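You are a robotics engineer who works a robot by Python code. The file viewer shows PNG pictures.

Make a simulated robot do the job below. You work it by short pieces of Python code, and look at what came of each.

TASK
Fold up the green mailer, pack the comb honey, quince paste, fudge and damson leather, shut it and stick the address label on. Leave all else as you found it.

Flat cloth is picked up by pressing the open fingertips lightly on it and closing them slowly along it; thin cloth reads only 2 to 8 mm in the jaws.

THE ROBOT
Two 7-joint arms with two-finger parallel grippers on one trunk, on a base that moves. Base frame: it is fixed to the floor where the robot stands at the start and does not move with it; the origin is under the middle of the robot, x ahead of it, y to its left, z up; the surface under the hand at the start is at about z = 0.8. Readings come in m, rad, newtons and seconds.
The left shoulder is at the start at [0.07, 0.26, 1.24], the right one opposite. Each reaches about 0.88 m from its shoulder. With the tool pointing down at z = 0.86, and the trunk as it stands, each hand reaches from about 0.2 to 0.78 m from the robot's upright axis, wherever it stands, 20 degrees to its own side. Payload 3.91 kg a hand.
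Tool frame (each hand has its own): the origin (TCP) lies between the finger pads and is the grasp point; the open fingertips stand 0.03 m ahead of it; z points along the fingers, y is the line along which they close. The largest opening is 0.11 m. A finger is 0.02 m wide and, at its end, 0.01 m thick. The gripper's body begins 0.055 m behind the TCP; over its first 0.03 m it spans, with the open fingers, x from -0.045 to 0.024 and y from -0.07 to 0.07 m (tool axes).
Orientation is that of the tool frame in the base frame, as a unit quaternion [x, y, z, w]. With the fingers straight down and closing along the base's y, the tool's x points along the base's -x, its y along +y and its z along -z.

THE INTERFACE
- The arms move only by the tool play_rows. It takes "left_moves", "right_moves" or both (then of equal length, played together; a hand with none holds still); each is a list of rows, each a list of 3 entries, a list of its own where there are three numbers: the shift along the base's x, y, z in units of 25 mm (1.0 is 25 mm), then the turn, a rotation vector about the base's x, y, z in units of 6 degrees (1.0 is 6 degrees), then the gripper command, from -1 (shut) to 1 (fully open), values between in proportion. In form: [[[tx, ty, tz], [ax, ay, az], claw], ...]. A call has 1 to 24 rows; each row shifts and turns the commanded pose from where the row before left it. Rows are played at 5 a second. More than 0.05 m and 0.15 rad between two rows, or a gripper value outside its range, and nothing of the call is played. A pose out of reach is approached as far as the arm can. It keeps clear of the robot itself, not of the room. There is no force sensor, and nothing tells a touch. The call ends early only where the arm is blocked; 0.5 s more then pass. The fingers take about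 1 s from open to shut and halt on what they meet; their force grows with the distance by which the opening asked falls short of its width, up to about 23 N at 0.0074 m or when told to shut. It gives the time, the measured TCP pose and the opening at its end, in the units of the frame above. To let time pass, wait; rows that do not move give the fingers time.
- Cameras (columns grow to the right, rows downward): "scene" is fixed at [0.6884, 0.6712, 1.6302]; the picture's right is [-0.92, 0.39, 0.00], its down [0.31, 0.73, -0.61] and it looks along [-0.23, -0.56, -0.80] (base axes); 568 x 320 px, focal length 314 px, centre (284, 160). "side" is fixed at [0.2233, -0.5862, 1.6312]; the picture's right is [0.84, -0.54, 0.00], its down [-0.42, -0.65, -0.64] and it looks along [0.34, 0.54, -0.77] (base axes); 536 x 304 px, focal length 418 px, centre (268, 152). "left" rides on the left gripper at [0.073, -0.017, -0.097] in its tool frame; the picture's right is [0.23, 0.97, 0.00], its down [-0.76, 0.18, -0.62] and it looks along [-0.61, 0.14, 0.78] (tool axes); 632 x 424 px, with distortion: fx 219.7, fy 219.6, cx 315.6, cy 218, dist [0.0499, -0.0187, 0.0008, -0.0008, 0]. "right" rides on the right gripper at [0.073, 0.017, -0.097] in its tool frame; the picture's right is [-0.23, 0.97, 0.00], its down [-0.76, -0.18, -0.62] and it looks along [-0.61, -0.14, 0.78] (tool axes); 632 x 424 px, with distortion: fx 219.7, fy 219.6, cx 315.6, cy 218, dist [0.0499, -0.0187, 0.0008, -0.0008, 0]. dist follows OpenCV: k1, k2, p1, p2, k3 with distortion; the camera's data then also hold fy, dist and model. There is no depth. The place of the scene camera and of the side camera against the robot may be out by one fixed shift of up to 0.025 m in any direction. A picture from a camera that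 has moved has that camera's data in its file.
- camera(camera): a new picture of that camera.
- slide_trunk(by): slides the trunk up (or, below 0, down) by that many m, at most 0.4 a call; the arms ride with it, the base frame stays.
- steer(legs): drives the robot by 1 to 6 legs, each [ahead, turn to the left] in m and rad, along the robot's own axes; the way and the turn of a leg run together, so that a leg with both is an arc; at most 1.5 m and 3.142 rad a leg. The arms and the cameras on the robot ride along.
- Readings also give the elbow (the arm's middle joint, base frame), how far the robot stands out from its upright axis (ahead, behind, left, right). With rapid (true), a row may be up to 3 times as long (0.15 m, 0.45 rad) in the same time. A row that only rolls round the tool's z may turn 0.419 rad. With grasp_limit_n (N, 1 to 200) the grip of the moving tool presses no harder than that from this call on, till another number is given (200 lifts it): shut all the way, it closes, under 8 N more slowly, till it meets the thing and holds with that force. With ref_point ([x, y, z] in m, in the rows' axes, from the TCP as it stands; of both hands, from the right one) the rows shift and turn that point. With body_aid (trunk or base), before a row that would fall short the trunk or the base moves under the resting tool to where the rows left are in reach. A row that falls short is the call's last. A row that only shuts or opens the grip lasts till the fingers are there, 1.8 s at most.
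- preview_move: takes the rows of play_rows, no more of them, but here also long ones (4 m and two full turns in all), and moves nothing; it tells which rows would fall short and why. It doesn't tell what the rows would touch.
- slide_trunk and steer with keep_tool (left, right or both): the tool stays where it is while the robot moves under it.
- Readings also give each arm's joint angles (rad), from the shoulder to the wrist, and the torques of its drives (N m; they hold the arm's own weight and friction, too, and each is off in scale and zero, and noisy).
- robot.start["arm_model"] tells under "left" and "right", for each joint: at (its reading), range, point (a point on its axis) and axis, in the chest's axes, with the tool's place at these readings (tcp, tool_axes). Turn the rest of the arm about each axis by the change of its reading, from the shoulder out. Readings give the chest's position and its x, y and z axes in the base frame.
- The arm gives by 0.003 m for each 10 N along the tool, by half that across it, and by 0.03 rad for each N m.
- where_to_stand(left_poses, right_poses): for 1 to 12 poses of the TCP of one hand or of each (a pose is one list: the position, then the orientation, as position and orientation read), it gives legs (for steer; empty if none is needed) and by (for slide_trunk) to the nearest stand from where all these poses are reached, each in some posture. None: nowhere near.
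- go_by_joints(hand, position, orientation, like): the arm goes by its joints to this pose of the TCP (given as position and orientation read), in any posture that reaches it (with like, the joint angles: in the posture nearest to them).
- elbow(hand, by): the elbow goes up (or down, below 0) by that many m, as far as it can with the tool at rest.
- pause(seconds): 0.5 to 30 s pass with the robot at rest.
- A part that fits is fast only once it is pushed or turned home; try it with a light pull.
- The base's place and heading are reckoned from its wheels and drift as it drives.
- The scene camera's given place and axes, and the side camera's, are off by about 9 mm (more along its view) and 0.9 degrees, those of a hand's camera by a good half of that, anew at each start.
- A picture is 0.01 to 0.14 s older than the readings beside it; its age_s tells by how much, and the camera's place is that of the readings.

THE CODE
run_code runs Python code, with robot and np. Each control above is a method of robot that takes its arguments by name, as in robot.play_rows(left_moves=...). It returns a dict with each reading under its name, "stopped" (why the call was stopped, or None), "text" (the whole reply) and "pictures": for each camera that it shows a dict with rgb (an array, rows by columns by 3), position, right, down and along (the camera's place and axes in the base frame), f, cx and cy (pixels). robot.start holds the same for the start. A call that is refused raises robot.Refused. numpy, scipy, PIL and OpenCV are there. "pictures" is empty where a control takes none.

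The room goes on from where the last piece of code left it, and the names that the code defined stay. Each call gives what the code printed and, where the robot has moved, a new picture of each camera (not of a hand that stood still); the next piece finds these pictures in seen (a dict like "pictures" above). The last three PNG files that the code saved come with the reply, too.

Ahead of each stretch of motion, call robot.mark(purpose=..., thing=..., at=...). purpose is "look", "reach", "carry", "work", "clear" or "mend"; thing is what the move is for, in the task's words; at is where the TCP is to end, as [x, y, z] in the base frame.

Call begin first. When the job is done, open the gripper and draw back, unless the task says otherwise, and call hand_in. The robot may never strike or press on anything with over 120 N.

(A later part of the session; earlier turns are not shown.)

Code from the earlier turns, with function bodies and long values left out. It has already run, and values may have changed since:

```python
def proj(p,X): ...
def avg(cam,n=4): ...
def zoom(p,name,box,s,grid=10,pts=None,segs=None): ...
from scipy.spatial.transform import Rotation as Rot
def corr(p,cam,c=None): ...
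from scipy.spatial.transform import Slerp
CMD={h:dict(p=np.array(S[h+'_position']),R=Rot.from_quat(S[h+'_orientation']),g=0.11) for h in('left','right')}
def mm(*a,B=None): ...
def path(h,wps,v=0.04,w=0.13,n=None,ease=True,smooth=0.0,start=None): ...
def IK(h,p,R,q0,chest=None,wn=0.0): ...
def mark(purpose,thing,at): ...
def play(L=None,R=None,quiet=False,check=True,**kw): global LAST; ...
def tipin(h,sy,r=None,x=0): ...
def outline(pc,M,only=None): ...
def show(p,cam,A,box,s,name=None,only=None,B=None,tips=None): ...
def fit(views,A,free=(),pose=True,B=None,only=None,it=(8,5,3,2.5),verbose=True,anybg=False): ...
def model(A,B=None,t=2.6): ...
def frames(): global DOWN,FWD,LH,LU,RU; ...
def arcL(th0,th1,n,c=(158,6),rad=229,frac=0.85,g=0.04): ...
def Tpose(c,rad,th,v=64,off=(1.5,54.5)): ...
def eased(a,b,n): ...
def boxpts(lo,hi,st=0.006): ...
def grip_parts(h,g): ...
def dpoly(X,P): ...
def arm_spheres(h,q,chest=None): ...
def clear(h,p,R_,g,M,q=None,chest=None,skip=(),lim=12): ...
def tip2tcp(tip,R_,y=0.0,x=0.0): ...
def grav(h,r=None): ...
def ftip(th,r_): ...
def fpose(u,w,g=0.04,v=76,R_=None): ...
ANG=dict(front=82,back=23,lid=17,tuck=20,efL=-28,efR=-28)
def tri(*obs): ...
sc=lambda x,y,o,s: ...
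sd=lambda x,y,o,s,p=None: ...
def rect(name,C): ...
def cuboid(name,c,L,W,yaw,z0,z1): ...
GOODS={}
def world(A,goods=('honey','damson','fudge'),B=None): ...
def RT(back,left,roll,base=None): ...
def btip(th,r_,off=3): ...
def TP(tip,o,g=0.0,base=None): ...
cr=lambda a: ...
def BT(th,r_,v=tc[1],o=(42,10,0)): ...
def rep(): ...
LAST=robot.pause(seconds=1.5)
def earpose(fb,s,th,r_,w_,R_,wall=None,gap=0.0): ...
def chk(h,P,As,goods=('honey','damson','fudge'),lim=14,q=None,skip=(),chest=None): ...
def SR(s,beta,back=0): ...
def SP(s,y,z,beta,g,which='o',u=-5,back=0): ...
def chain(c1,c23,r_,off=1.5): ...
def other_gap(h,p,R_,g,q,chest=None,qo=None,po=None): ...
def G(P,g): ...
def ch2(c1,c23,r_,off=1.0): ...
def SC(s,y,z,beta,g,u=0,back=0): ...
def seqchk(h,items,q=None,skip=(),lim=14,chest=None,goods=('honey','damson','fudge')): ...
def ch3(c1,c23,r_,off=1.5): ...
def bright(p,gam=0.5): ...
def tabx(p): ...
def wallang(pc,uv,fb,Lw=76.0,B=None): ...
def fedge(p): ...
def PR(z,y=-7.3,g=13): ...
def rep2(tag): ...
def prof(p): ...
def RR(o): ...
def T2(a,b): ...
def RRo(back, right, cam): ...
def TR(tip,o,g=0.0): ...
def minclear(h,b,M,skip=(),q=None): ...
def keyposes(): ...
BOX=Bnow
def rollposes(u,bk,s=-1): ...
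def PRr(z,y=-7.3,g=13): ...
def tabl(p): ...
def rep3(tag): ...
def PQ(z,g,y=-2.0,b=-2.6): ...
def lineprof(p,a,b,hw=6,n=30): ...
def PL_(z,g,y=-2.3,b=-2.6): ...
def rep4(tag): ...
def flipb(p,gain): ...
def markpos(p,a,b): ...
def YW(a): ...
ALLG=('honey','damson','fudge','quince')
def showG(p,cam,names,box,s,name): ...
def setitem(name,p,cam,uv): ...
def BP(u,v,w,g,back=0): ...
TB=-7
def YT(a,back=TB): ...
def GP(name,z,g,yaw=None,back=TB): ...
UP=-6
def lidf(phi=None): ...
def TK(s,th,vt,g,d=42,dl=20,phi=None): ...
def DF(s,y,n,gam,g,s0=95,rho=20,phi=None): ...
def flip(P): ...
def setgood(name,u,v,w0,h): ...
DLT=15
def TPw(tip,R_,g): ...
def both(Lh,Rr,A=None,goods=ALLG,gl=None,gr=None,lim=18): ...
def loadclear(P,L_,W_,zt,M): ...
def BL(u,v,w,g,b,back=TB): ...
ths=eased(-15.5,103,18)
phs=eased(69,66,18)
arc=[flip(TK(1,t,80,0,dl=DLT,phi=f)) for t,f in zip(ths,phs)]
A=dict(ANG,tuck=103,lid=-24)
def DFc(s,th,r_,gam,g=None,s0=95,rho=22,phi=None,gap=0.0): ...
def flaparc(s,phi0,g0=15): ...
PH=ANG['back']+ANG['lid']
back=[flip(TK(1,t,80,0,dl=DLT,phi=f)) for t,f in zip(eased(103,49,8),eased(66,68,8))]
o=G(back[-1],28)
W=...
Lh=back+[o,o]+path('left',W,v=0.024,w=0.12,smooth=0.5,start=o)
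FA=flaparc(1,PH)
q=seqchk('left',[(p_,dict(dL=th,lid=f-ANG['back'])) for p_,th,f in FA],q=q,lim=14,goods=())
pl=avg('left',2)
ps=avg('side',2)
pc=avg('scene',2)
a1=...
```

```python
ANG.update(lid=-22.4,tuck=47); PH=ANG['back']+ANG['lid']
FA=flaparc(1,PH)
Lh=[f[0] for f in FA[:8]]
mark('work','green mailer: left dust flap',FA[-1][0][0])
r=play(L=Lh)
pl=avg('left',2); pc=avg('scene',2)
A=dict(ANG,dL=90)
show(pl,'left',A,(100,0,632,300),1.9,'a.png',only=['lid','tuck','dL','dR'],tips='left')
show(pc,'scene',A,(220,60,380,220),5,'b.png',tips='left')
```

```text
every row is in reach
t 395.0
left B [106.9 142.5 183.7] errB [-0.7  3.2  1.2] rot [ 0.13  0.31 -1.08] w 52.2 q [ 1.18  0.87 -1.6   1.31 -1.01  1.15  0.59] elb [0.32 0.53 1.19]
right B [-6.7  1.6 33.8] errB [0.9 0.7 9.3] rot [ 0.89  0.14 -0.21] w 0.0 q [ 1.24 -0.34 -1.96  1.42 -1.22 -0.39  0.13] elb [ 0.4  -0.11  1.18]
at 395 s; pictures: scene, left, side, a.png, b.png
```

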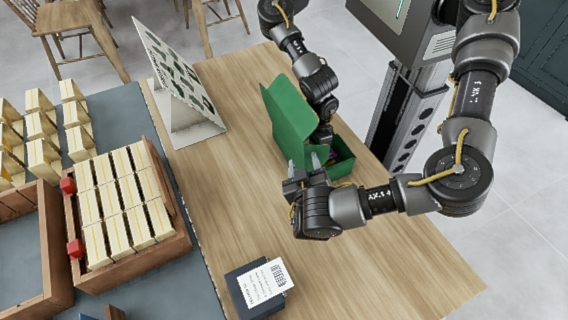

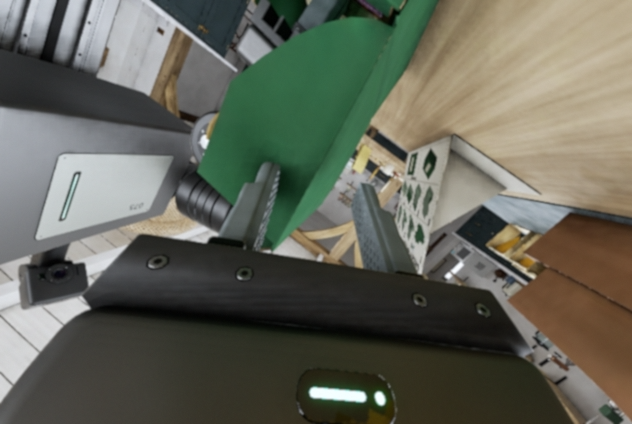

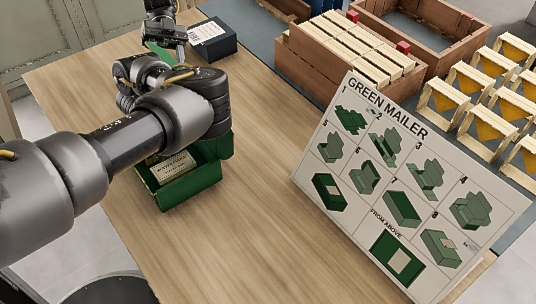

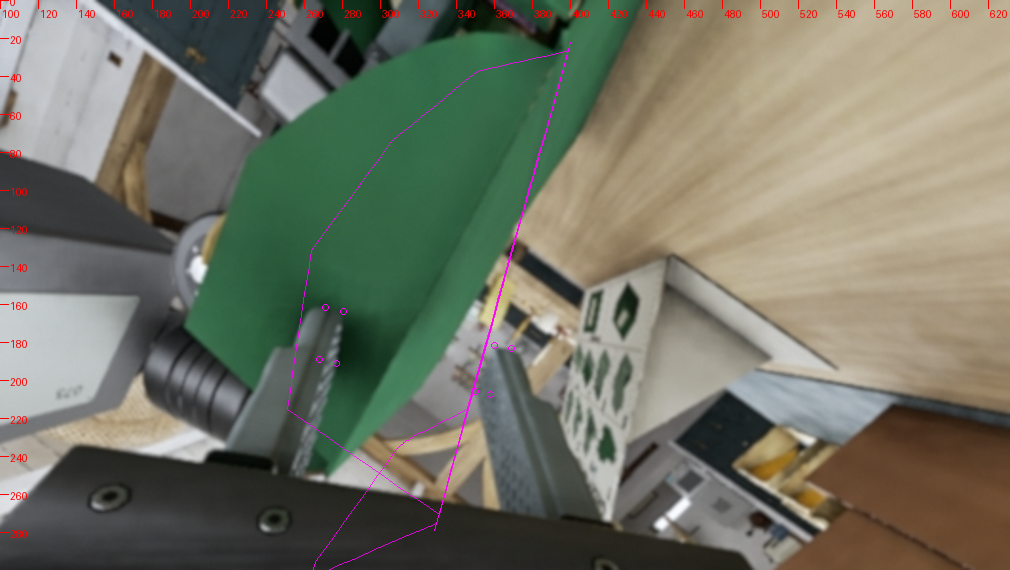

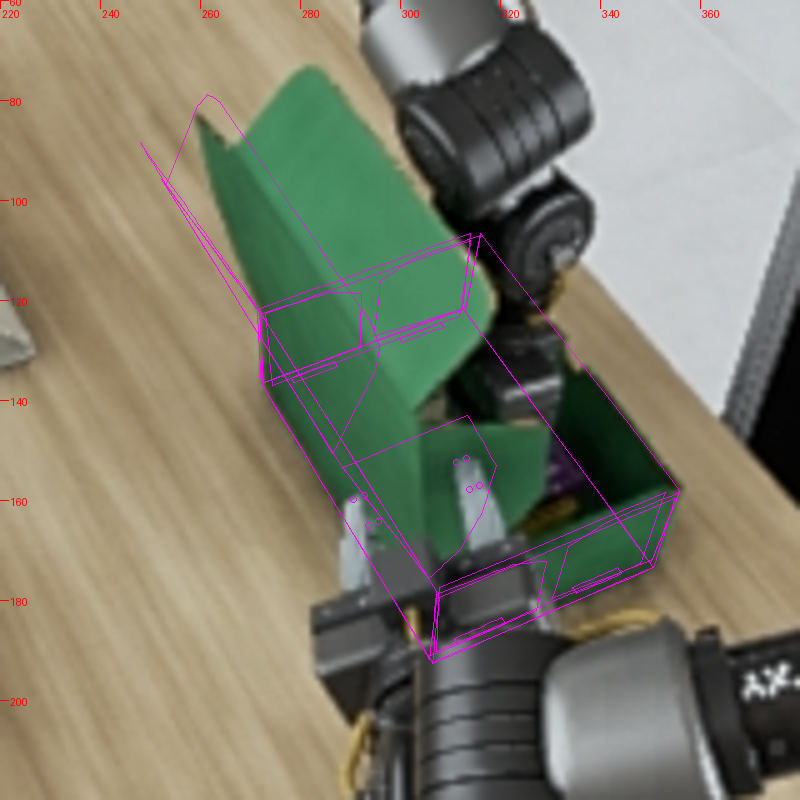

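```python
ps=avg('side',2)
a1,b1=fit([('side',ps),('scene',pc)],dict(ANG,lid=-5,dL=78),free=['lid','dR','tuck'],only=['oR','oL','back','front','lid','dR','tuck'],it=(10,6,4,3))
phi1=a1['back']+a1['lid']
def tipLid(h,sy,s,phi,B=None):
    H,es,en=lidf(phi); X=tipin(h,sy)-H; return np.array([s*X[1]-114,X@en,X@es]).round(1)
print(phi1,tipLid('left',-1,1,phi1),tipLid('left',1,1,phi1))
a2,_=fit([('left',pl)],a1,free=['dL'],pose=False,only=['dL'],it=(10,6,4,3),anybg=True)
show(pl,'left',a2,(100,0,632,300),1.9,'a.png',only=['lid','tuck','dL','dR'],tips='left')
show(pc,'scene',a2,(220,60,380,220),5,'b.png',tips='left')
print(clear('right',np.array(LAST['right_position']),Rot.from_quat(LAST['right_orientation']),0,world(a2,()),LAST['right_joint angles'],lim=25))
```

```text
n [112, 128] rms 0.83 dx [-0.1  0.2 -0.1 -1.1  4.5  2.8] sd [0.3 0.3 0.2 0.3 0.8 1.1] {'front': 85.5, 'back': np.float64(90.1), 'lid': np.float64(-6.1), 'tuck': np.float64(49.8), 'efL': 90, 'efR': 90, 'dL': 78, 'dR': np.float64(3.5), 'ebL': 90, 'ebR': 90, 'oL': 90, 'iL': 180, 'oR': 90, 'iR': 180} [0.3693 0.1186 0.8   ] 3.66
84.0165860100912 [  9.   19.8 105.7] [ -5.3 -28.2  91.2]
n [12] rms 0.61 dx [-5.3] sd [0.4] {'front': 85.5, 'back': np.float64(90.1), 'lid': np.float64(-6.1), 'tuck': np.float64(49.8), 'efL': 90, 'efR': 90, 'dL': np.float64(72.7), 'dR': np.float64(3.5), 'ebL': 90, 'ebR': 90, 'oL': 90, 'iL': 180, 'oR': 90, 'iR': 180} [0.3694 0.1184 0.8   ] 3.72
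[(-18, 'J5', 'tuck'), (0, 'f+', 'base'), (0, 'f-', 'base'), (2, 'f+', 'table'), (2, 'f-', 'table'), (2, 'cam', 'lid')]
at 395 s; pictures: a.png, b.png
```

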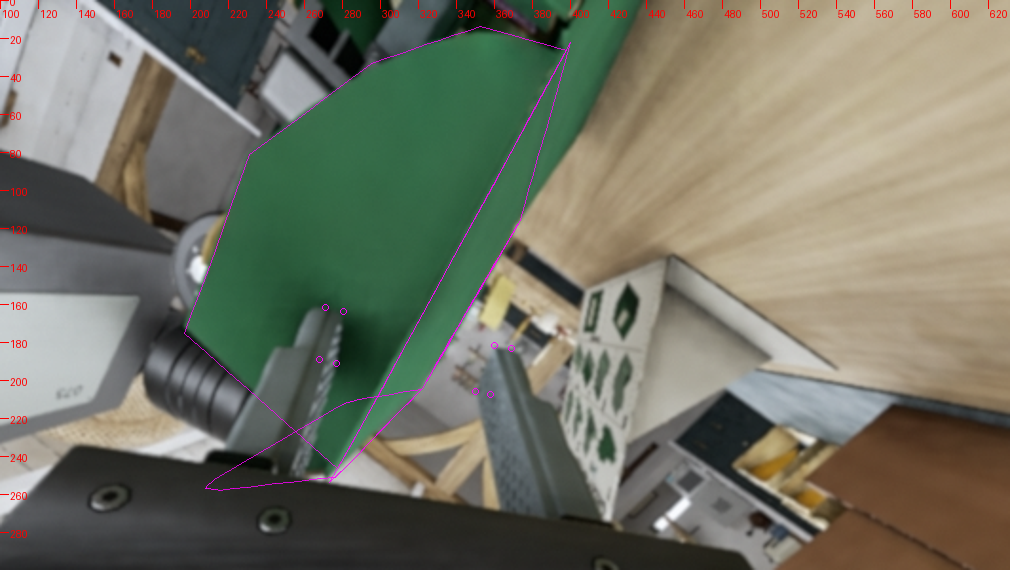

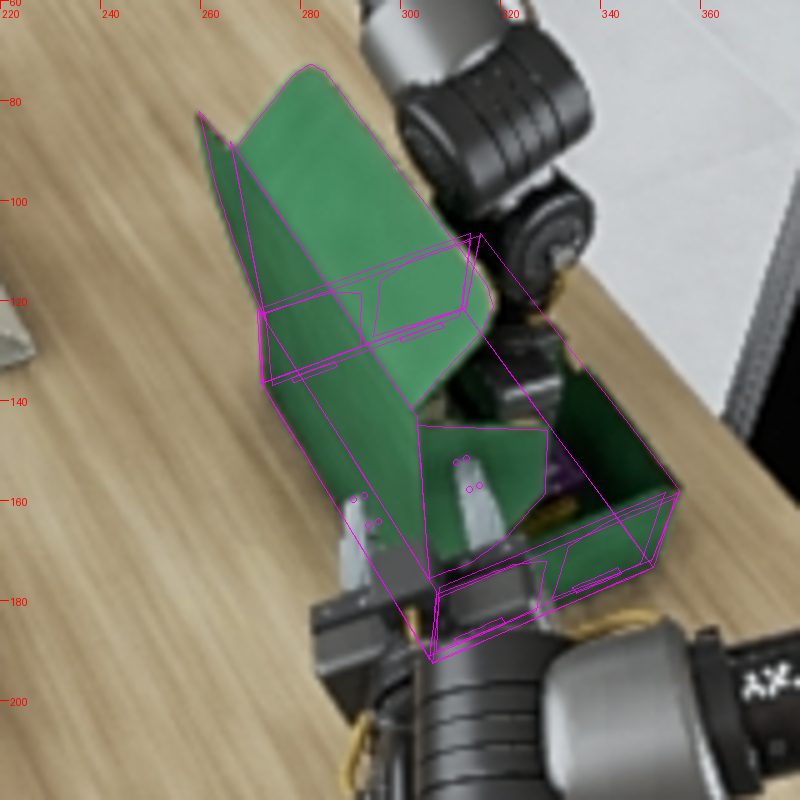

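```python
K=[(83,21.5,15,40,83),(94,21.5,15,30,81.5),(106,21.5,14,25,80),(118,22,13,25,78.5),(130,23,11,21.5,77),(141,26,9,21.5,75.5),(151,30,7,18,74),(159,34,5,18,73),(165,38,3,13,72),(169,39,2,10,72)]
Lh=[DFc(1,th,r_,ga,g,s0=102,phi=f) for th,r_,ga,g,f in K]
print([round(DFc(1,th,r_,ga,None,s0=102,phi=f)[2]*1000,1) for th,r_,ga,g,f in K]); print(((Lh[0][0]-CMD['left']['p'])*1000).round(1),np.degrees((Lh[0][1]*CMD['left']['R'].inv()).magnitude()))
# blend the hand's roll from the present one
R0_=CMD['left']['R']; Rs=DFc(1,83,21.5,15,40,s0=102,phi=PH)[1]
out=[]
for i,(P_,k) in enumerate(zip(Lh,K)):
    Rk=DFc(1,k[0],k[1],k[2],k[3],s0=102,phi=min(k[4],PH+2.5*(i+1)))[1]
    tipB=P_[0]+P_[1].apply([0,-P_[2]/2,0.03]); out.append((tipB-Rk.apply([0,-P_[2]/2,0.03]),Rk,P_[2]))
Lh=out
r=play(L=Lh+[Lh[-1]]*6)
pl=avg('left',2); pc=avg('scene',2)
A=dict(ANG,dL=169,lid=72-90.1)
show(pl,'left',A,(100,0,632,300),1.9,'a.png',only=['lid','tuck','dL','dR'],tips='left')
show(pc,'scene',A,(220,60,380,220),5,'b.png',tips='left')
```

```text
[np.float64(22.0), np.float64(23.8), np.float64(23.6), np.float64(22.7), np.float64(21.0), np.float64(19.9), np.float64(18.2), np.float64(15.9), np.float64(13.6), np.float64(11.3)]
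[-4.9  3.6  7.5] 15.332755401213923
every row is in reach
t 398.3
left B [112.2 106.4 188.1] errB [-0.8  0.8  0.8] rot [-0.14  0.42 -0.45] w 9.6 q [ 0.96  0.98 -1.28  1.61 -0.76  0.76  0.94] elb [0.27 0.56 1.17]
right B [-6.7  1.6 33.8] errB [0.9 0.7 9.3] rot [ 0.77  0.03 -0.22] w 0.0 q [ 1.24 -0.34 -1.96  1.42 -1.22 -0.39  0.13] elb [ 0.39 -0.11  1.18]
at 398 s; pictures: scene, left, side, a.png, b.png
```

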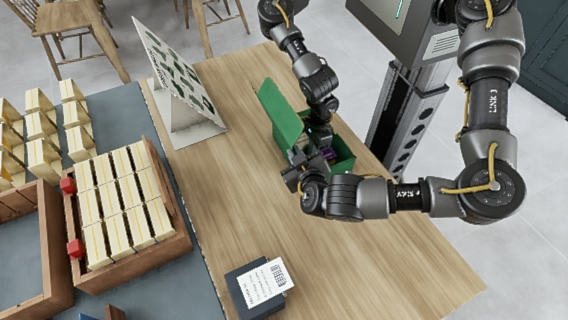

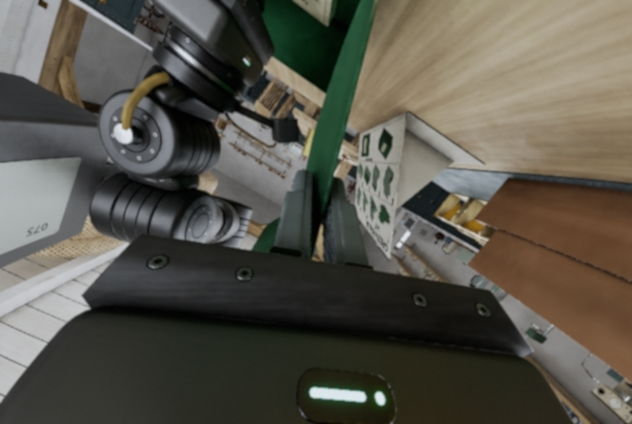

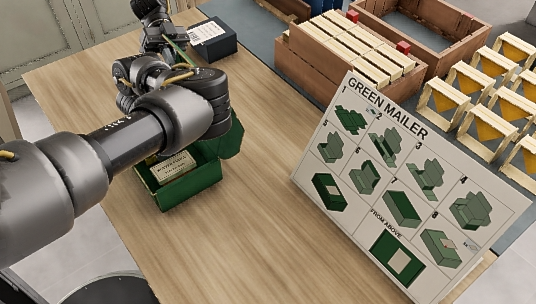

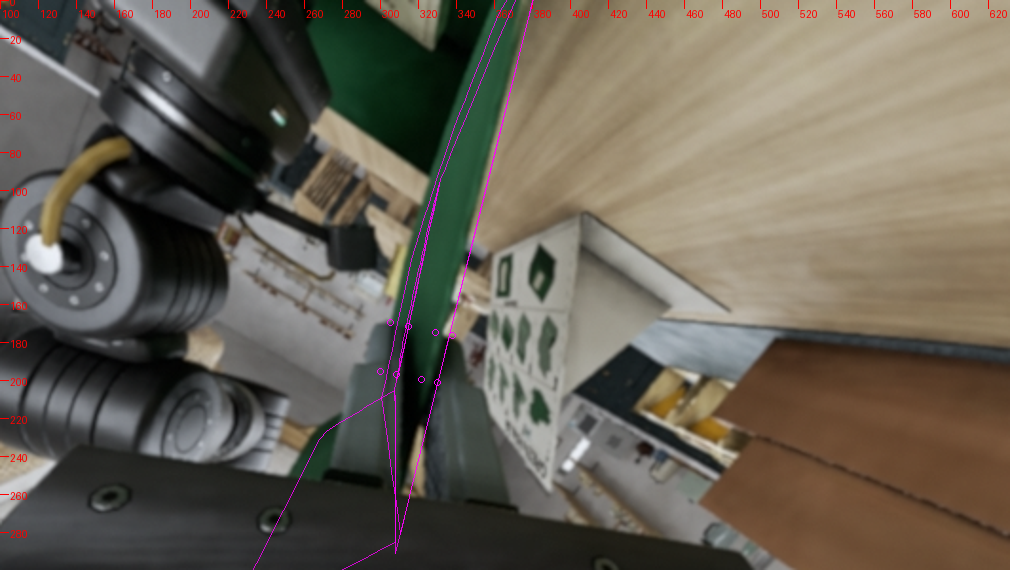

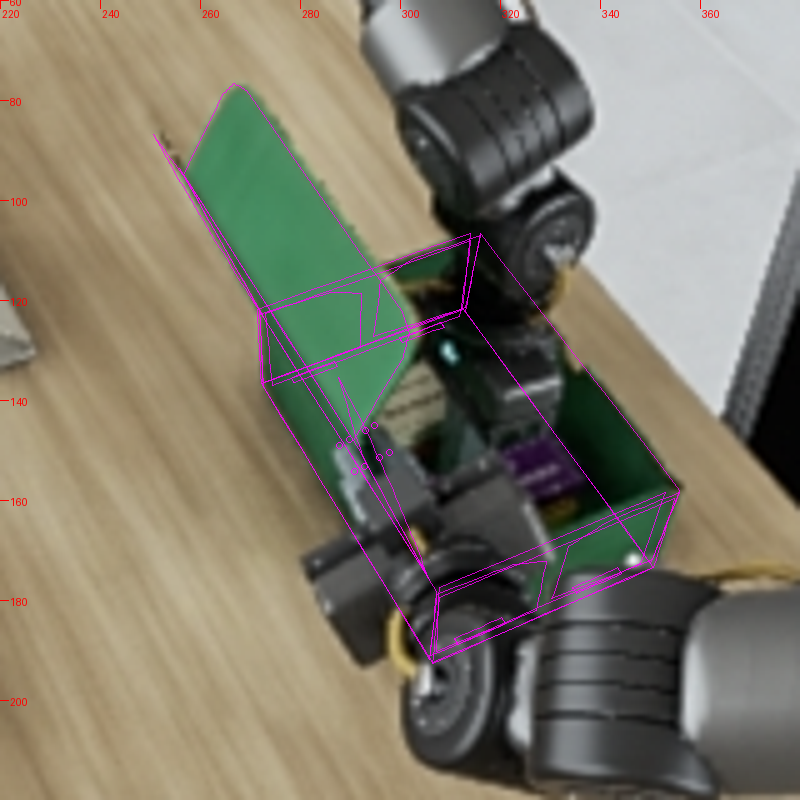

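```python
K=[(169,39,2,17,72),(158,40,2,27,71),(143,41,2,38,70),(126,43,2,48,69.5),(108,44,2,54,69),(90,45,2,54,69),(72,47,2,54,69)]
Lh=[]
for th,r_,ga,g,f in K:
    P_=DFc(1,th,r_,ga,g,s0=102,phi=f); Rk=DFc(1,th,r_,ga,g,s0=102,phi=72)[1]
    Lh.append((P_[0]+P_[1].apply([0,-P_[2]/2,0.03])-Rk.apply([0,-P_[2]/2,0.03]),Rk,P_[2]))
Lh[0]=G(Lh[0],17); Lh[0]=(CMD['left']['p'],CMD['left']['R'],0.017)
mark('clear','green mailer: left dust flap',Lh[-1][0])
r=play(L=Lh+[Lh[-1]])
pl=avg('left',2); pc=avg('scene',2); ps=avg('side',2)
a1,b1=fit([('side',ps),('scene',pc)],dict(ANG,dL=92),free=['lid','dR','tuck'],only=['oR','oL','back','front','lid','dR','tuck'],it=(8,5,3))
pr=avg('right',2)
a2,_=fit([('left',pl),('right',pr)],a1,free=['dL'],pose=False,only=['dL'],it=(8,5,3),anybg=True)
show(pl,'left',a2,(100,0,632,300),1.9,'a.png',only=['lid','tuck','dL','dR'],tips='left')
show(pc,'scene',a2,(220,60,380,220),5,'b.png',tips='left')
show(pr,'right',a2,(0,0,300,250),2.5,'c.png',only=['dL','iL','oL'])
```

```text
every row is in reach
t 400.8
left B [111.4 160.7 189.5] errB [-0.8  0.1  0. ] rot [ 0.09  0.44 -0.6 ] w 53.9 q [ 1.    1.04 -1.32  1.54 -0.84  0.88  0.83] elb [0.25 0.57 1.19]
right B [-6.7  1.6 33.8] errB [0.9 0.7 9.3] rot [ 0.88  0.02 -0.09] w 0.0 q [ 1.24 -0.34 -1.96  1.42 -1.22 -0.39  0.13] elb [ 0.39 -0.11  1.18]
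n [116, 194] rms 0.78 dx [ 0.5  0.5 -0.7 -3.5  3.7  0.2] sd [0.3 0.4 0.1 0.1 0.7 0.6] {'front': 85.5, 'back': np.float64(90.1), 'lid': np.float64(-25.9), 'tuck': np.float64(47.2), 'efL': 90, 'efR': 90, 'dL': 92, 'dR': np.float64(2.7), 'ebL': 90, 'ebR': 90, 'oL': 90, 'iL': 180, 'oR': 90, 'iR': 180} [0.3699 0.1189 0.8   ] 3.05
n [28, 0] rms 1.8 dx [-6.1] sd [1.8] {'front': 85.5, 'back': np.float64(90.1), 'lid': np.float64(-25.9), 'tuck': np.float64(47.2), 'efL': 90, 'efR': 90, 'dL': np.float64(85.9), 'dR': np.float64(2.7), 'ebL': 90, 'ebR': 90, 'oL': 90, 'iL': 180, 'oR': 90, 'iR': 180} [0.3694 0.1184 0.8   ] 3.72
at 401 s; pictures: scene, left, side, a.png, b.png, c.png
```

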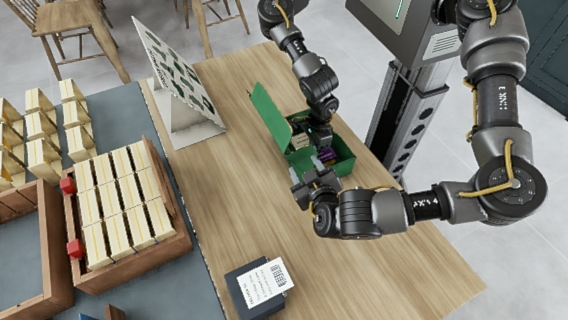

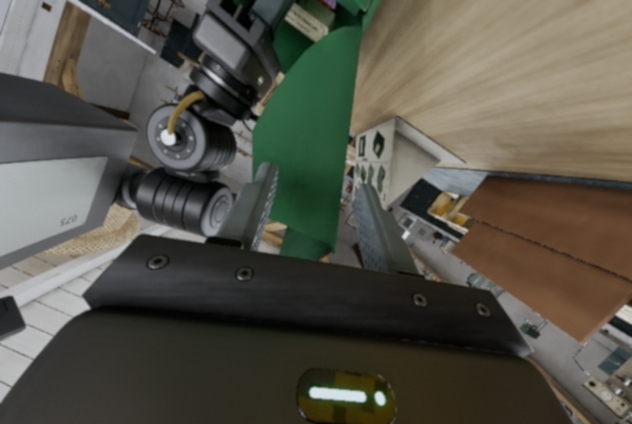

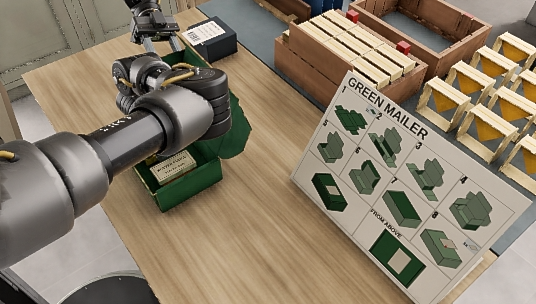

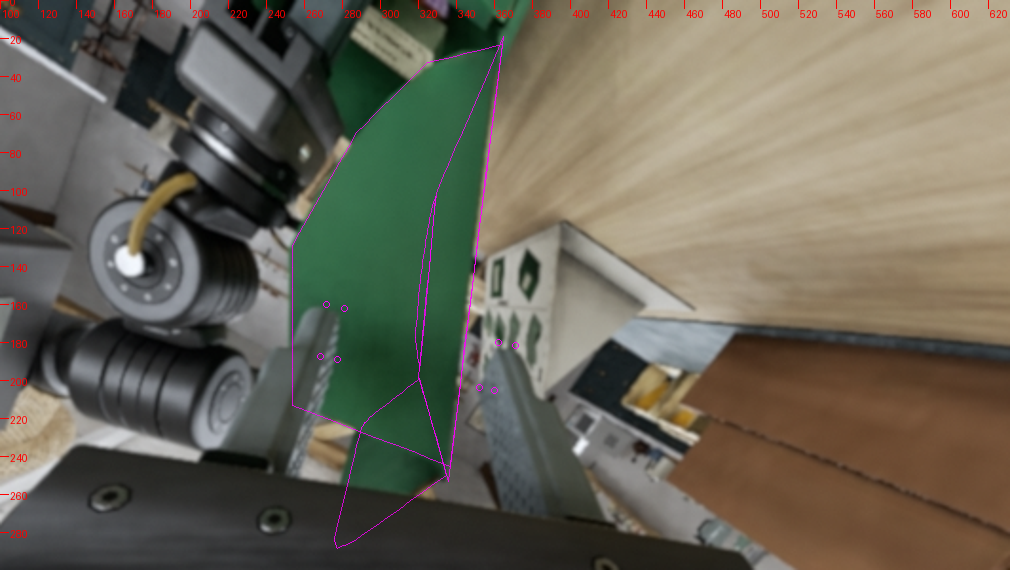

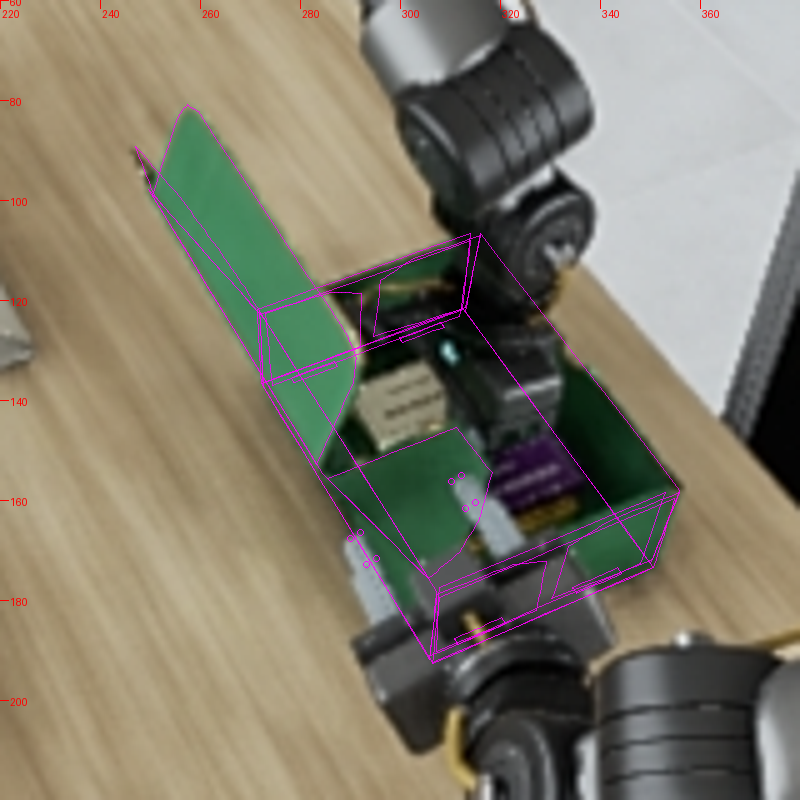

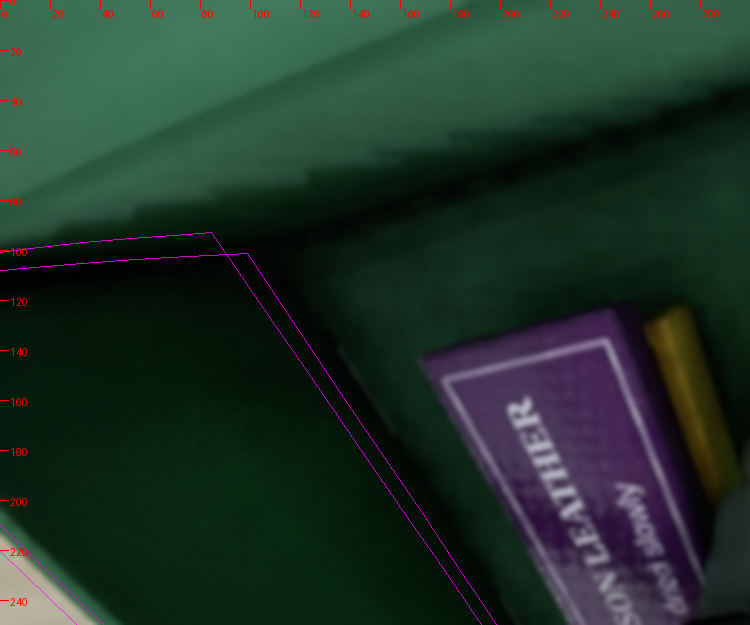

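```python
ps=avg('side',8); pc=avg('scene',8); pl=avg('left',4)
def multi(p,cam,As,box,s,name,only,B=None):
    pcx=corr(p,cam); sg=[]
    for A in As: sg+=outline(pcx,model(A,B),only)
    zoom(p,name,box,s,grid=10,segs=sg)
As=[dict(a1,dL=x) for x in(82,98)]
multi(pc,'scene',As,(275,130,330,180),16,'a.png',['dL'],b1)
multi(ps,'side',As,(140,30,200,85),14,'b.png',['dL'],b1)
multi(pl,'left',As,(235,15,385,255),4,'c.png',['dL'],b1)
```

```text
at 401 s; pictures: a.png, b.png, c.png
```

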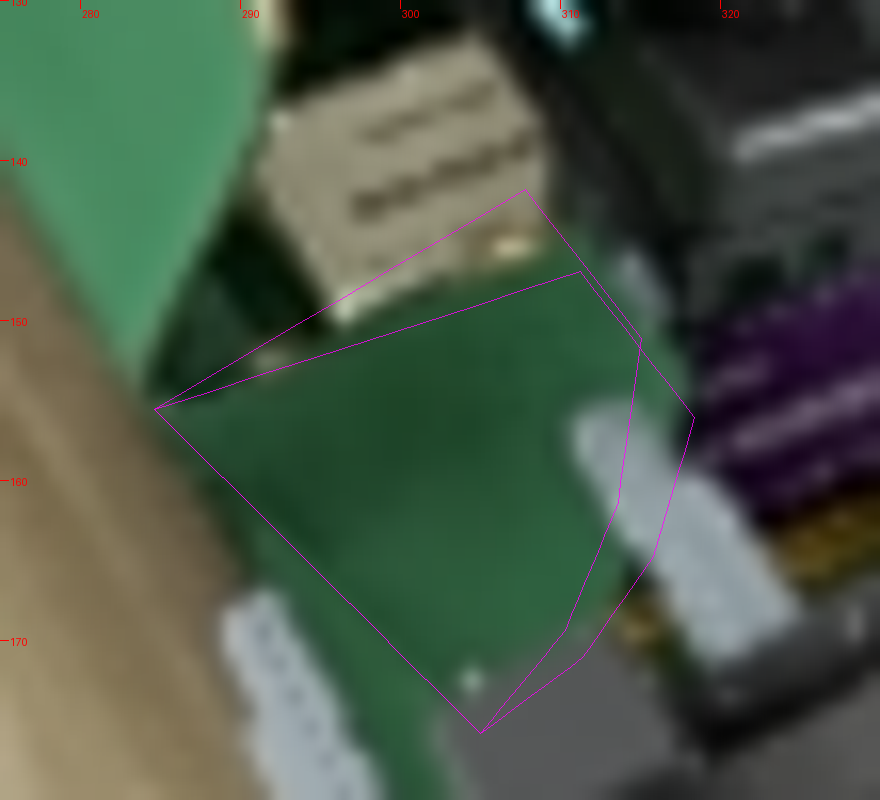

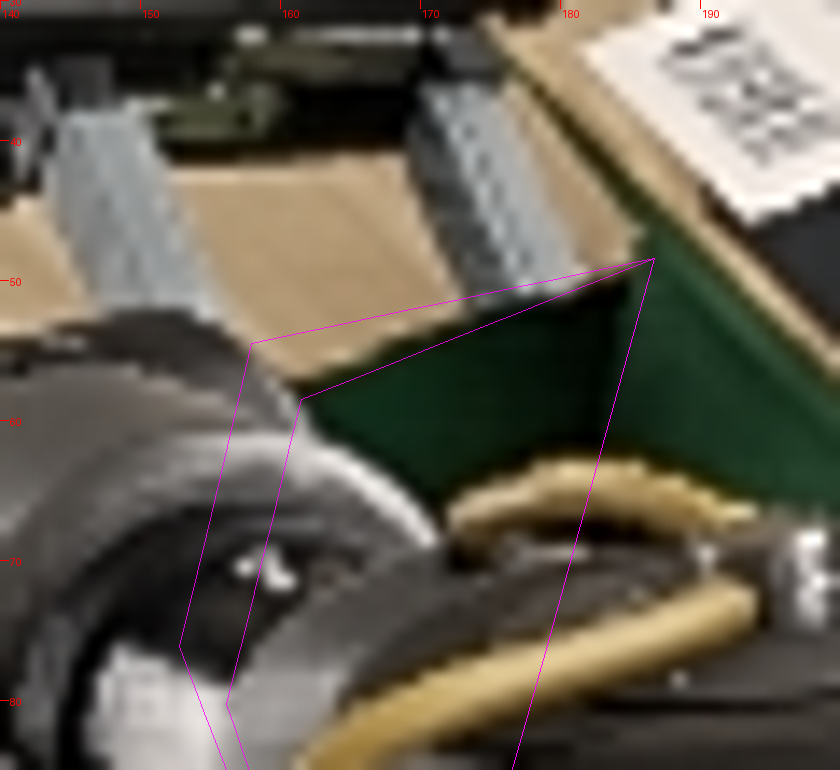

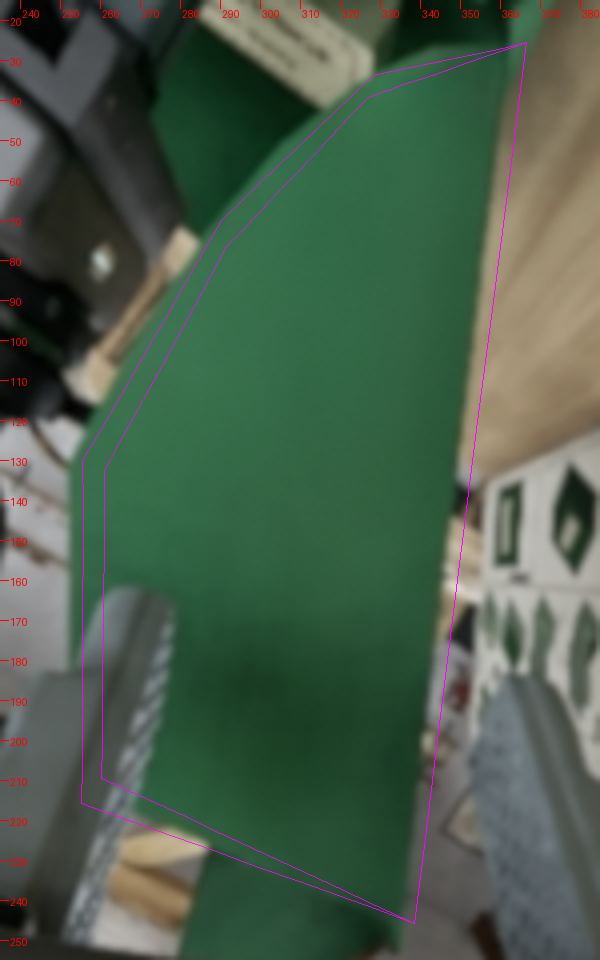

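```python
BOX.update({'c':np.array([0.3697,0.1187,0.8]),'a':np.radians(3.3)}); frames(); ANG.update(lid=-25.5,dL=91,dR=0,tuck=47); PH=ANG['back']+ANG['lid']
UH=4
holdL=BP(UH,0.6,-5.2,0,TB)
cL=CMD['left']; sl=Slerp([0,1],Rot.concatenate([cL['R'],holdL[1]])); print(np.degrees((holdL[1]*cL['R'].inv()).magnitude()))
WL=[TPw((85,158,185),sl(0.12),45),TPw((15,150,175),sl(0.45),25),TPw((-15,75,135),sl(0.8),0),BP(-4,3,85,0,TB),BP(UH,0.6,55,0,TB)]
Lh=path('left',WL,v=0.035,w=0.135,smooth=0.6); 
st=DFc(-1,0,53,12,54,gap=10); cR=CMD['right']; sr=Slerp([0,1],Rot.concatenate([cR['R'],st[1]])); print(np.degrees((st[1]*cR['R'].inv()).magnitude()))
WR=[BL(UP+2,2,45,0,2),TPw((-12,-20,95),sr(0.03),0),TPw((-5,-135,135),sr(0.3),20),TPw((70,-215,160),sr(0.65),45),DFc(-1,0,92,12,54,gap=12),st]
Rr=path('right',WR,v=0.04,w=0.135,smooth=0.6); print(len(Lh),len(Rr))
Lh=[(cL['p'],cL['R'],cL['g'])]*1+Lh
both(Lh,Rr,lim=22)
ql,_,_,_=IK('left',holdL[0],holdL[1],[1.38,0.3,-2.14,2.03,-1.06,-0.5,0.2])
for f in(64.5,70,75,80): print(f,[c for c in clear('left',*holdL,world(dict(ANG,lid=f-90.1),()),ql,lim=25) if c[1][0]!='f'])
```

```text
120.93366375159783
120.03122001478437
18 20
0 0.9 0.06 0 gap 115 L [(16, 'f+', 'lid'), (16, 'f+', 'dL'), (17, 'f-', 'dL')] R [(7, 'f+', 'Xfudge2'), (7, 'f+', 'Xfudge'), (9, 'f-', 'Xhoney'), (9, 'f-', 'Xhoney0')]
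1 0.86 0.06 0 gap 109 L [(20, 'f+', 'lid'), (20, 'f+', 'dL')] R [(18, 'f+', 'Xfudge'), (18, 'f+', 'Xfudge2')]
2 0.77 0.09 0 gap 129 L [] R []
3 0.7 0.19 0 gap 155 L [] R []
4 0.65 0.3 0 gap 179 L [] R []
5 0.61 0.42 0 gap 203 L [] R []
6 0.58 0.53 0 gap 226 L [] R []
7 0.55 0.57 0 gap 249 L [] R []
8 0.51 0.59 0 gap 268 L [] R []
9 0.45 0.6 0 gap 271 L [] R [(22, 'body', 'dR')]
10 0.38 0.62 0 gap 275 L [(9, 'body', 'dL')] R [(16, 'body', 'dR')]
11 0.32 0.62 0 gap 270 L [(17, 'body', 'dL')] R []
12 0.27 0.62 0 gap 267 L [] R []
13 0.22 0.63 0 gap 259 L [(20, 'cam', 'dL')] R [(13, 'f-', 'dR')]
14 0.21 0.64 0 gap 243 L [(8, 'cam', 'dL')] R [(14, 'f-', 'dR')]
15 0.23 0.66 0 gap 219 L [(14, 'cam', 'dL')] R []
16 0.26 0.68 0 gap 197 L [] R []
17 0.33 0.7 0 gap 187 L [] R []
18 0.37 0.74 0 gap 174 L [] R [(14, 'f+', 'dR')]
19 0.37 0.74 0 gap 159 L [] R [(10, 'f+', 'dR')]
64.5 [(10, 'cam', 'lid')]
70 [(6, 'cam', 'lid'), (24, 'J5', 'tuck')]
75 [(2, 'cam', 'lid'), (7, 'J5', 'tuck')]
80 [(-10, 'J5', 'tuck'), (0, 'cam', 'lid')]
at 401 s; pictures: none, as the robot has not moved
```

```python
WL=[TPw((70,165,188),sl(0.13),45),TPw((-12,160,178),sl(0.45),25),TPw((-42,80,138),sl(0.8),0),BP(-16,4,92,0,TB),BP(UH,0.6,56,0,TB)]
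Lh=path('left',WL,v=0.037,w=0.14,smooth=0.6)
WR=[BL(UP+2,2,48,0,2),TPw((-14,-22,97),sr(0.03),0),TPw((-14,-150,135),sr(0.3),20),TPw((62,-238,162),sr(0.65),45),DFc(-1,0,100,12,54,gap=14),st]
Rr=path('right',WR,v=0.042,w=0.14,smooth=0.6); print(len(Lh),len(Rr))
both(Lh,Rr,lim=18)
mark('reach','green mailer: right dust flap',st[0])
r=play(L=Lh,R=Rr)
pl=avg('left',2); pr=avg('right',2); pc=avg('scene',3); ps=avg('side',3); pcx=corr(pl,'left')
a1,b1=fit([('side',ps),('scene',pc)],ANG,free=['lid','dR','tuck'],only=['oR','oL','back','front','lid','dR','tuck'],it=(6,4,3))
zoom(pl,'a.png',(120,20,520,260),2.5,grid=20,pts=[proj(pcx,mm(u_,v_,3)) for u_ in(-6,14) for v_ in(-7,8)],segs=outline(pcx,{k:list(GOODS[k].values())[0] for k in ALLG}))
show(pr,'right',a1,(100,0,632,300),1.9,'b.png',only=['lid','tuck','dR'],tips='right',B=b1)
```

```text
18 20
0 0.86 0.06 0 gap 116 L [] R [(7, 'f+', 'Xfudge2'), (7, 'f+', 'Xfudge'), (9, 'f-', 'Xhoney0'), (9, 'f-', 'Xhoney')]
1 0.77 0.06 0 gap 116 L [] R []
2 0.69 0.1 0 gap 136 L [] R []
3 0.64 0.19 0 gap 158 L [] R []
4 0.6 0.32 0 gap 185 L [] R []
5 0.56 0.44 0 gap 212 L [] R []
6 0.5 0.55 0 gap 245 L [] R []
7 0.41 0.57 0 gap 270 L [] R []
8 0.34 0.59 0 gap 272 L [] R []
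9 0.28 0.6 0 gap 279 L [] R []
10 0.22 0.61 0 gap 281 L [] R []
11 0.16 0.61 0 gap 281 L [] R []
12 0.12 0.61 0 gap 279 L [] R []
13 0.13 0.62 0 gap 258 L [(13, 'cam', 'dL')] R []
14 0.16 0.63 0 gap 235 L [] R []
15 0.22 0.65 0 gap 208 L [] R []
16 0.32 0.67 0 gap 194 L [] R []
17 0.37 0.7 0 gap 192 L [] R []
18 0.37 0.74 0 gap 174 L [] R [(15, 'f+', 'dR')]
19 0.37 0.74 0 gap 159 L [] R [(10, 'f+', 'dR')]
every row is in reach
t 406.2
left B [-0.6  0.6 84.8] errB [-0.9  0.  -1. ] rot [ 0.68 -0.25  0.53] w 0.0 q [ 1.48  0.17 -2.11  2.14 -1.2  -0.47  0.44] elb [0.44 0.3  1.25]
right B [ 174.8 -188.   152.3] errB [ 1.8  1.6 -0.2] rot [-0.57  0.   -0.52] w 53.8 q [ 1.2   0.28 -1.59  0.79 -1.03  1.12  0.65] elb [ 0.42 -0.34  1.15]
n [149, 211] rms 0.99 dx [-0.8 -1.  -0.  -1.   3.3  4.1] sd [0.3 0.4 0.1 0.1 0.8 0.8] {'front': 85.5, 'back': np.float64(90.1), 'lid': np.float64(-26.5), 'tuck': np.float64(51.1), 'efL': 90, 'efR': 90, 'dL': 91, 'dR': np.float64(3.3), 'ebL': 90, 'ebR': 90, 'oL': 90, 'iL': 180, 'oR': 90, 'iR': 180} [0.3689 0.1177 0.8   ] 3.3
at 406 s; pictures: scene, right, left, side, a.png, b.png
```

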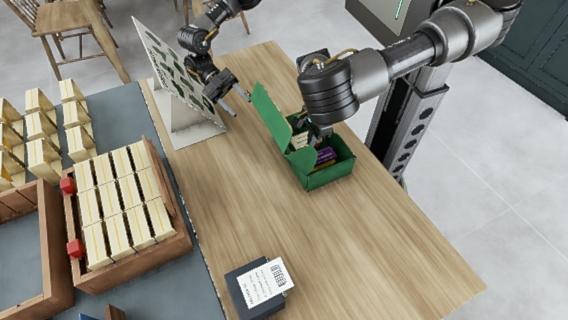

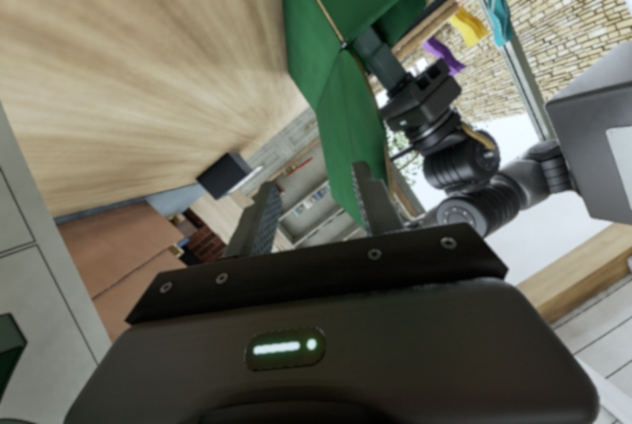

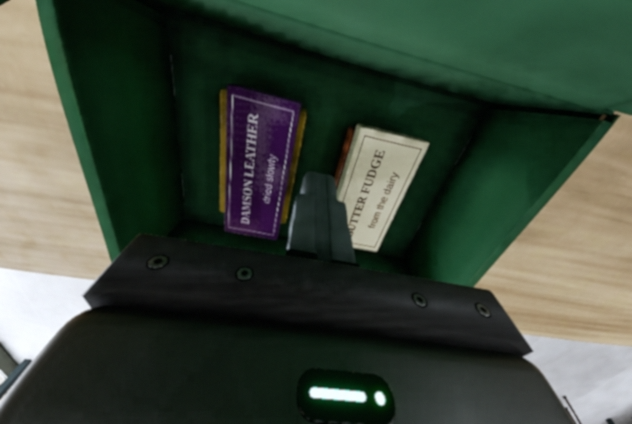

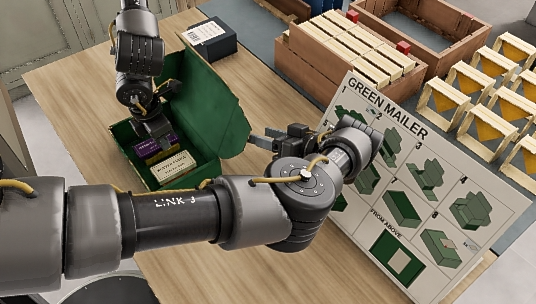

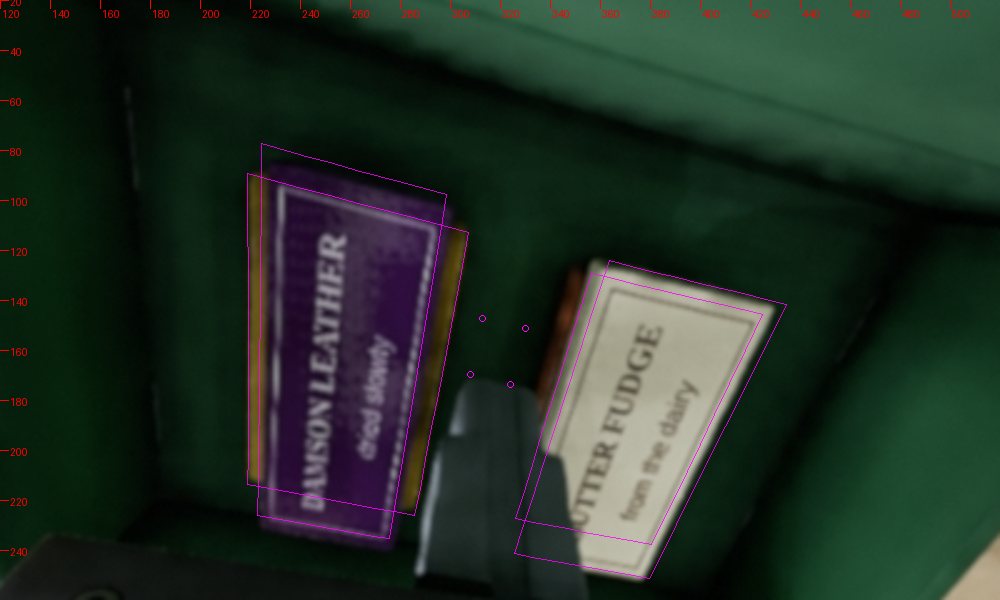

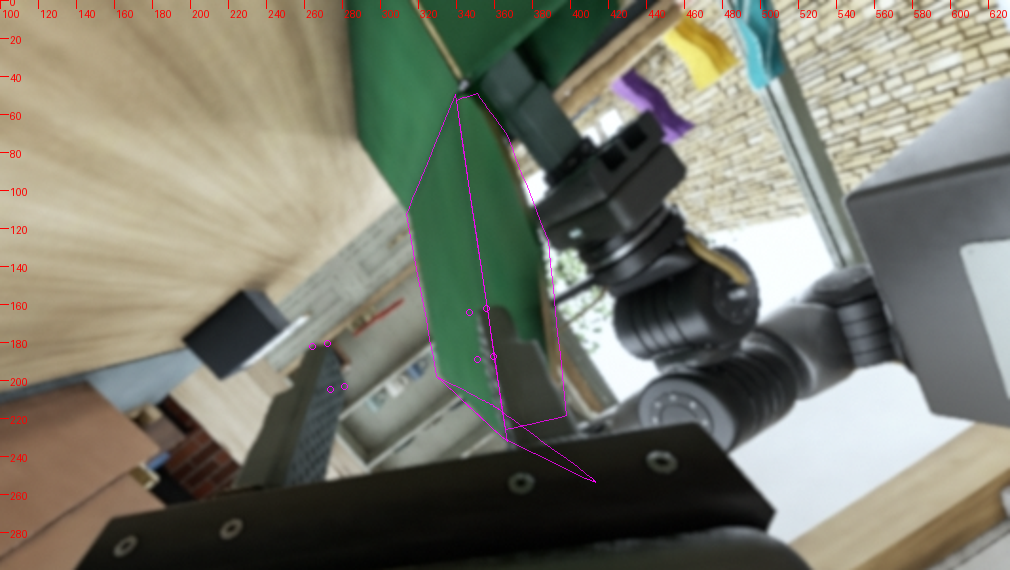

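```python
holdL=BP(UH,1.5,-5.2,0,TB)
Lh=path('left',[BP(UH,1.5,12,0,TB)],n=3)+[BP(UH,1.5,4,0,TB),BP(UH,1.5,-1.5,0,TB),holdL]
mark('work','green mailer: right dust flap',DFc(-1,169,39,2,10,phi=70)[0])
play(L=Lh,quiet=True)
def DFr(s,th,r_,ga,g,f,fr,s0=98):
    sy=-1 if s>0 else 1
    P_=DFc(s,th,r_,ga,g,s0=s0,phi=f); Rk=DFc(s,th,r_,ga,g,s0=s0,phi=fr)[1]
    return (P_[0]+P_[1].apply([0,sy*P_[2]/2,0.03])-Rk.apply([0,sy*P_[2]/2,0.03]),Rk,P_[2])
K=[(0,52,12,54,64.5),(5,52,12,54,68.5),(11,52,13,54,72),(19,51,14,54,75),(30,50,15,54,76),(42,50,15,54,76),(54,49,15,54,76),(66,48,15,54,76),(78,47,15,54,76),(89,46,15,51,75.5)]
Rr=[DFr(-1,*k,65+0.6*i,s0=95) for i,k in enumerate(K)]
r=play(R=Rr)
pr=avg('right',2); pc=avg('scene',2); ps=avg('side',2)
a1,b1=fit([('side',ps),('scene',pc)],dict(ANG,lid=-13,dR=88),free=['lid','tuck'],only=['oR','oL','back','front','lid','tuck'],it=(10,6,4,3))
phi1=a1['back']+a1['lid']; print(phi1,tipLid('right',1,-1,phi1),tipLid('right',-1,-1,phi1))
show(pr,'right',a1,(100,0,632,300),1.9,'a.png',only=['lid','tuck','dR'],tips='right')
```

```text
every row is in reach
every row is in reach
t 410.0
left B [-1.5  1.6 34.1] errB [-1.9  0.1  9.5] rot [ 0.91 -0.49  0.32] w 0.0 q [ 1.37  0.18 -2.14  2.   -1.14 -0.55  0.3 ] elb [0.43 0.3  1.21]
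right B [  95.4 -140.9  181.7] errB [-0.6 -0.8  0.2] rot [-0.57 -0.07 -0.8 ] w 50.8 q [ 1.    0.43 -1.21  1.38 -1.03  0.66  0.82] elb [ 0.38 -0.39  1.11]
n [226, 157] rms 0.93 dx [-1.1 -0.7  0.2  3.3 -3. ] sd [0.2 0.3 0.1 0.1 1.1] {'front': 85.5, 'back': np.float64(90.1), 'lid': np.float64(-9.7), 'tuck': np.float64(44.0), 'efL': 90, 'efR': 90, 'dL': 91, 'dR': 88, 'ebL': 90, 'ebR': 90, 'oL': 90, 'iL': 180, 'oR': 90, 'iR': 180} [0.3686 0.1179 0.8   ] 3.55
80.41217905700358 [ 6.2 35.8 98.3] [ -6.2 -12.7  89.8]
at 410 s; pictures: scene, right, left, side, a.png
```

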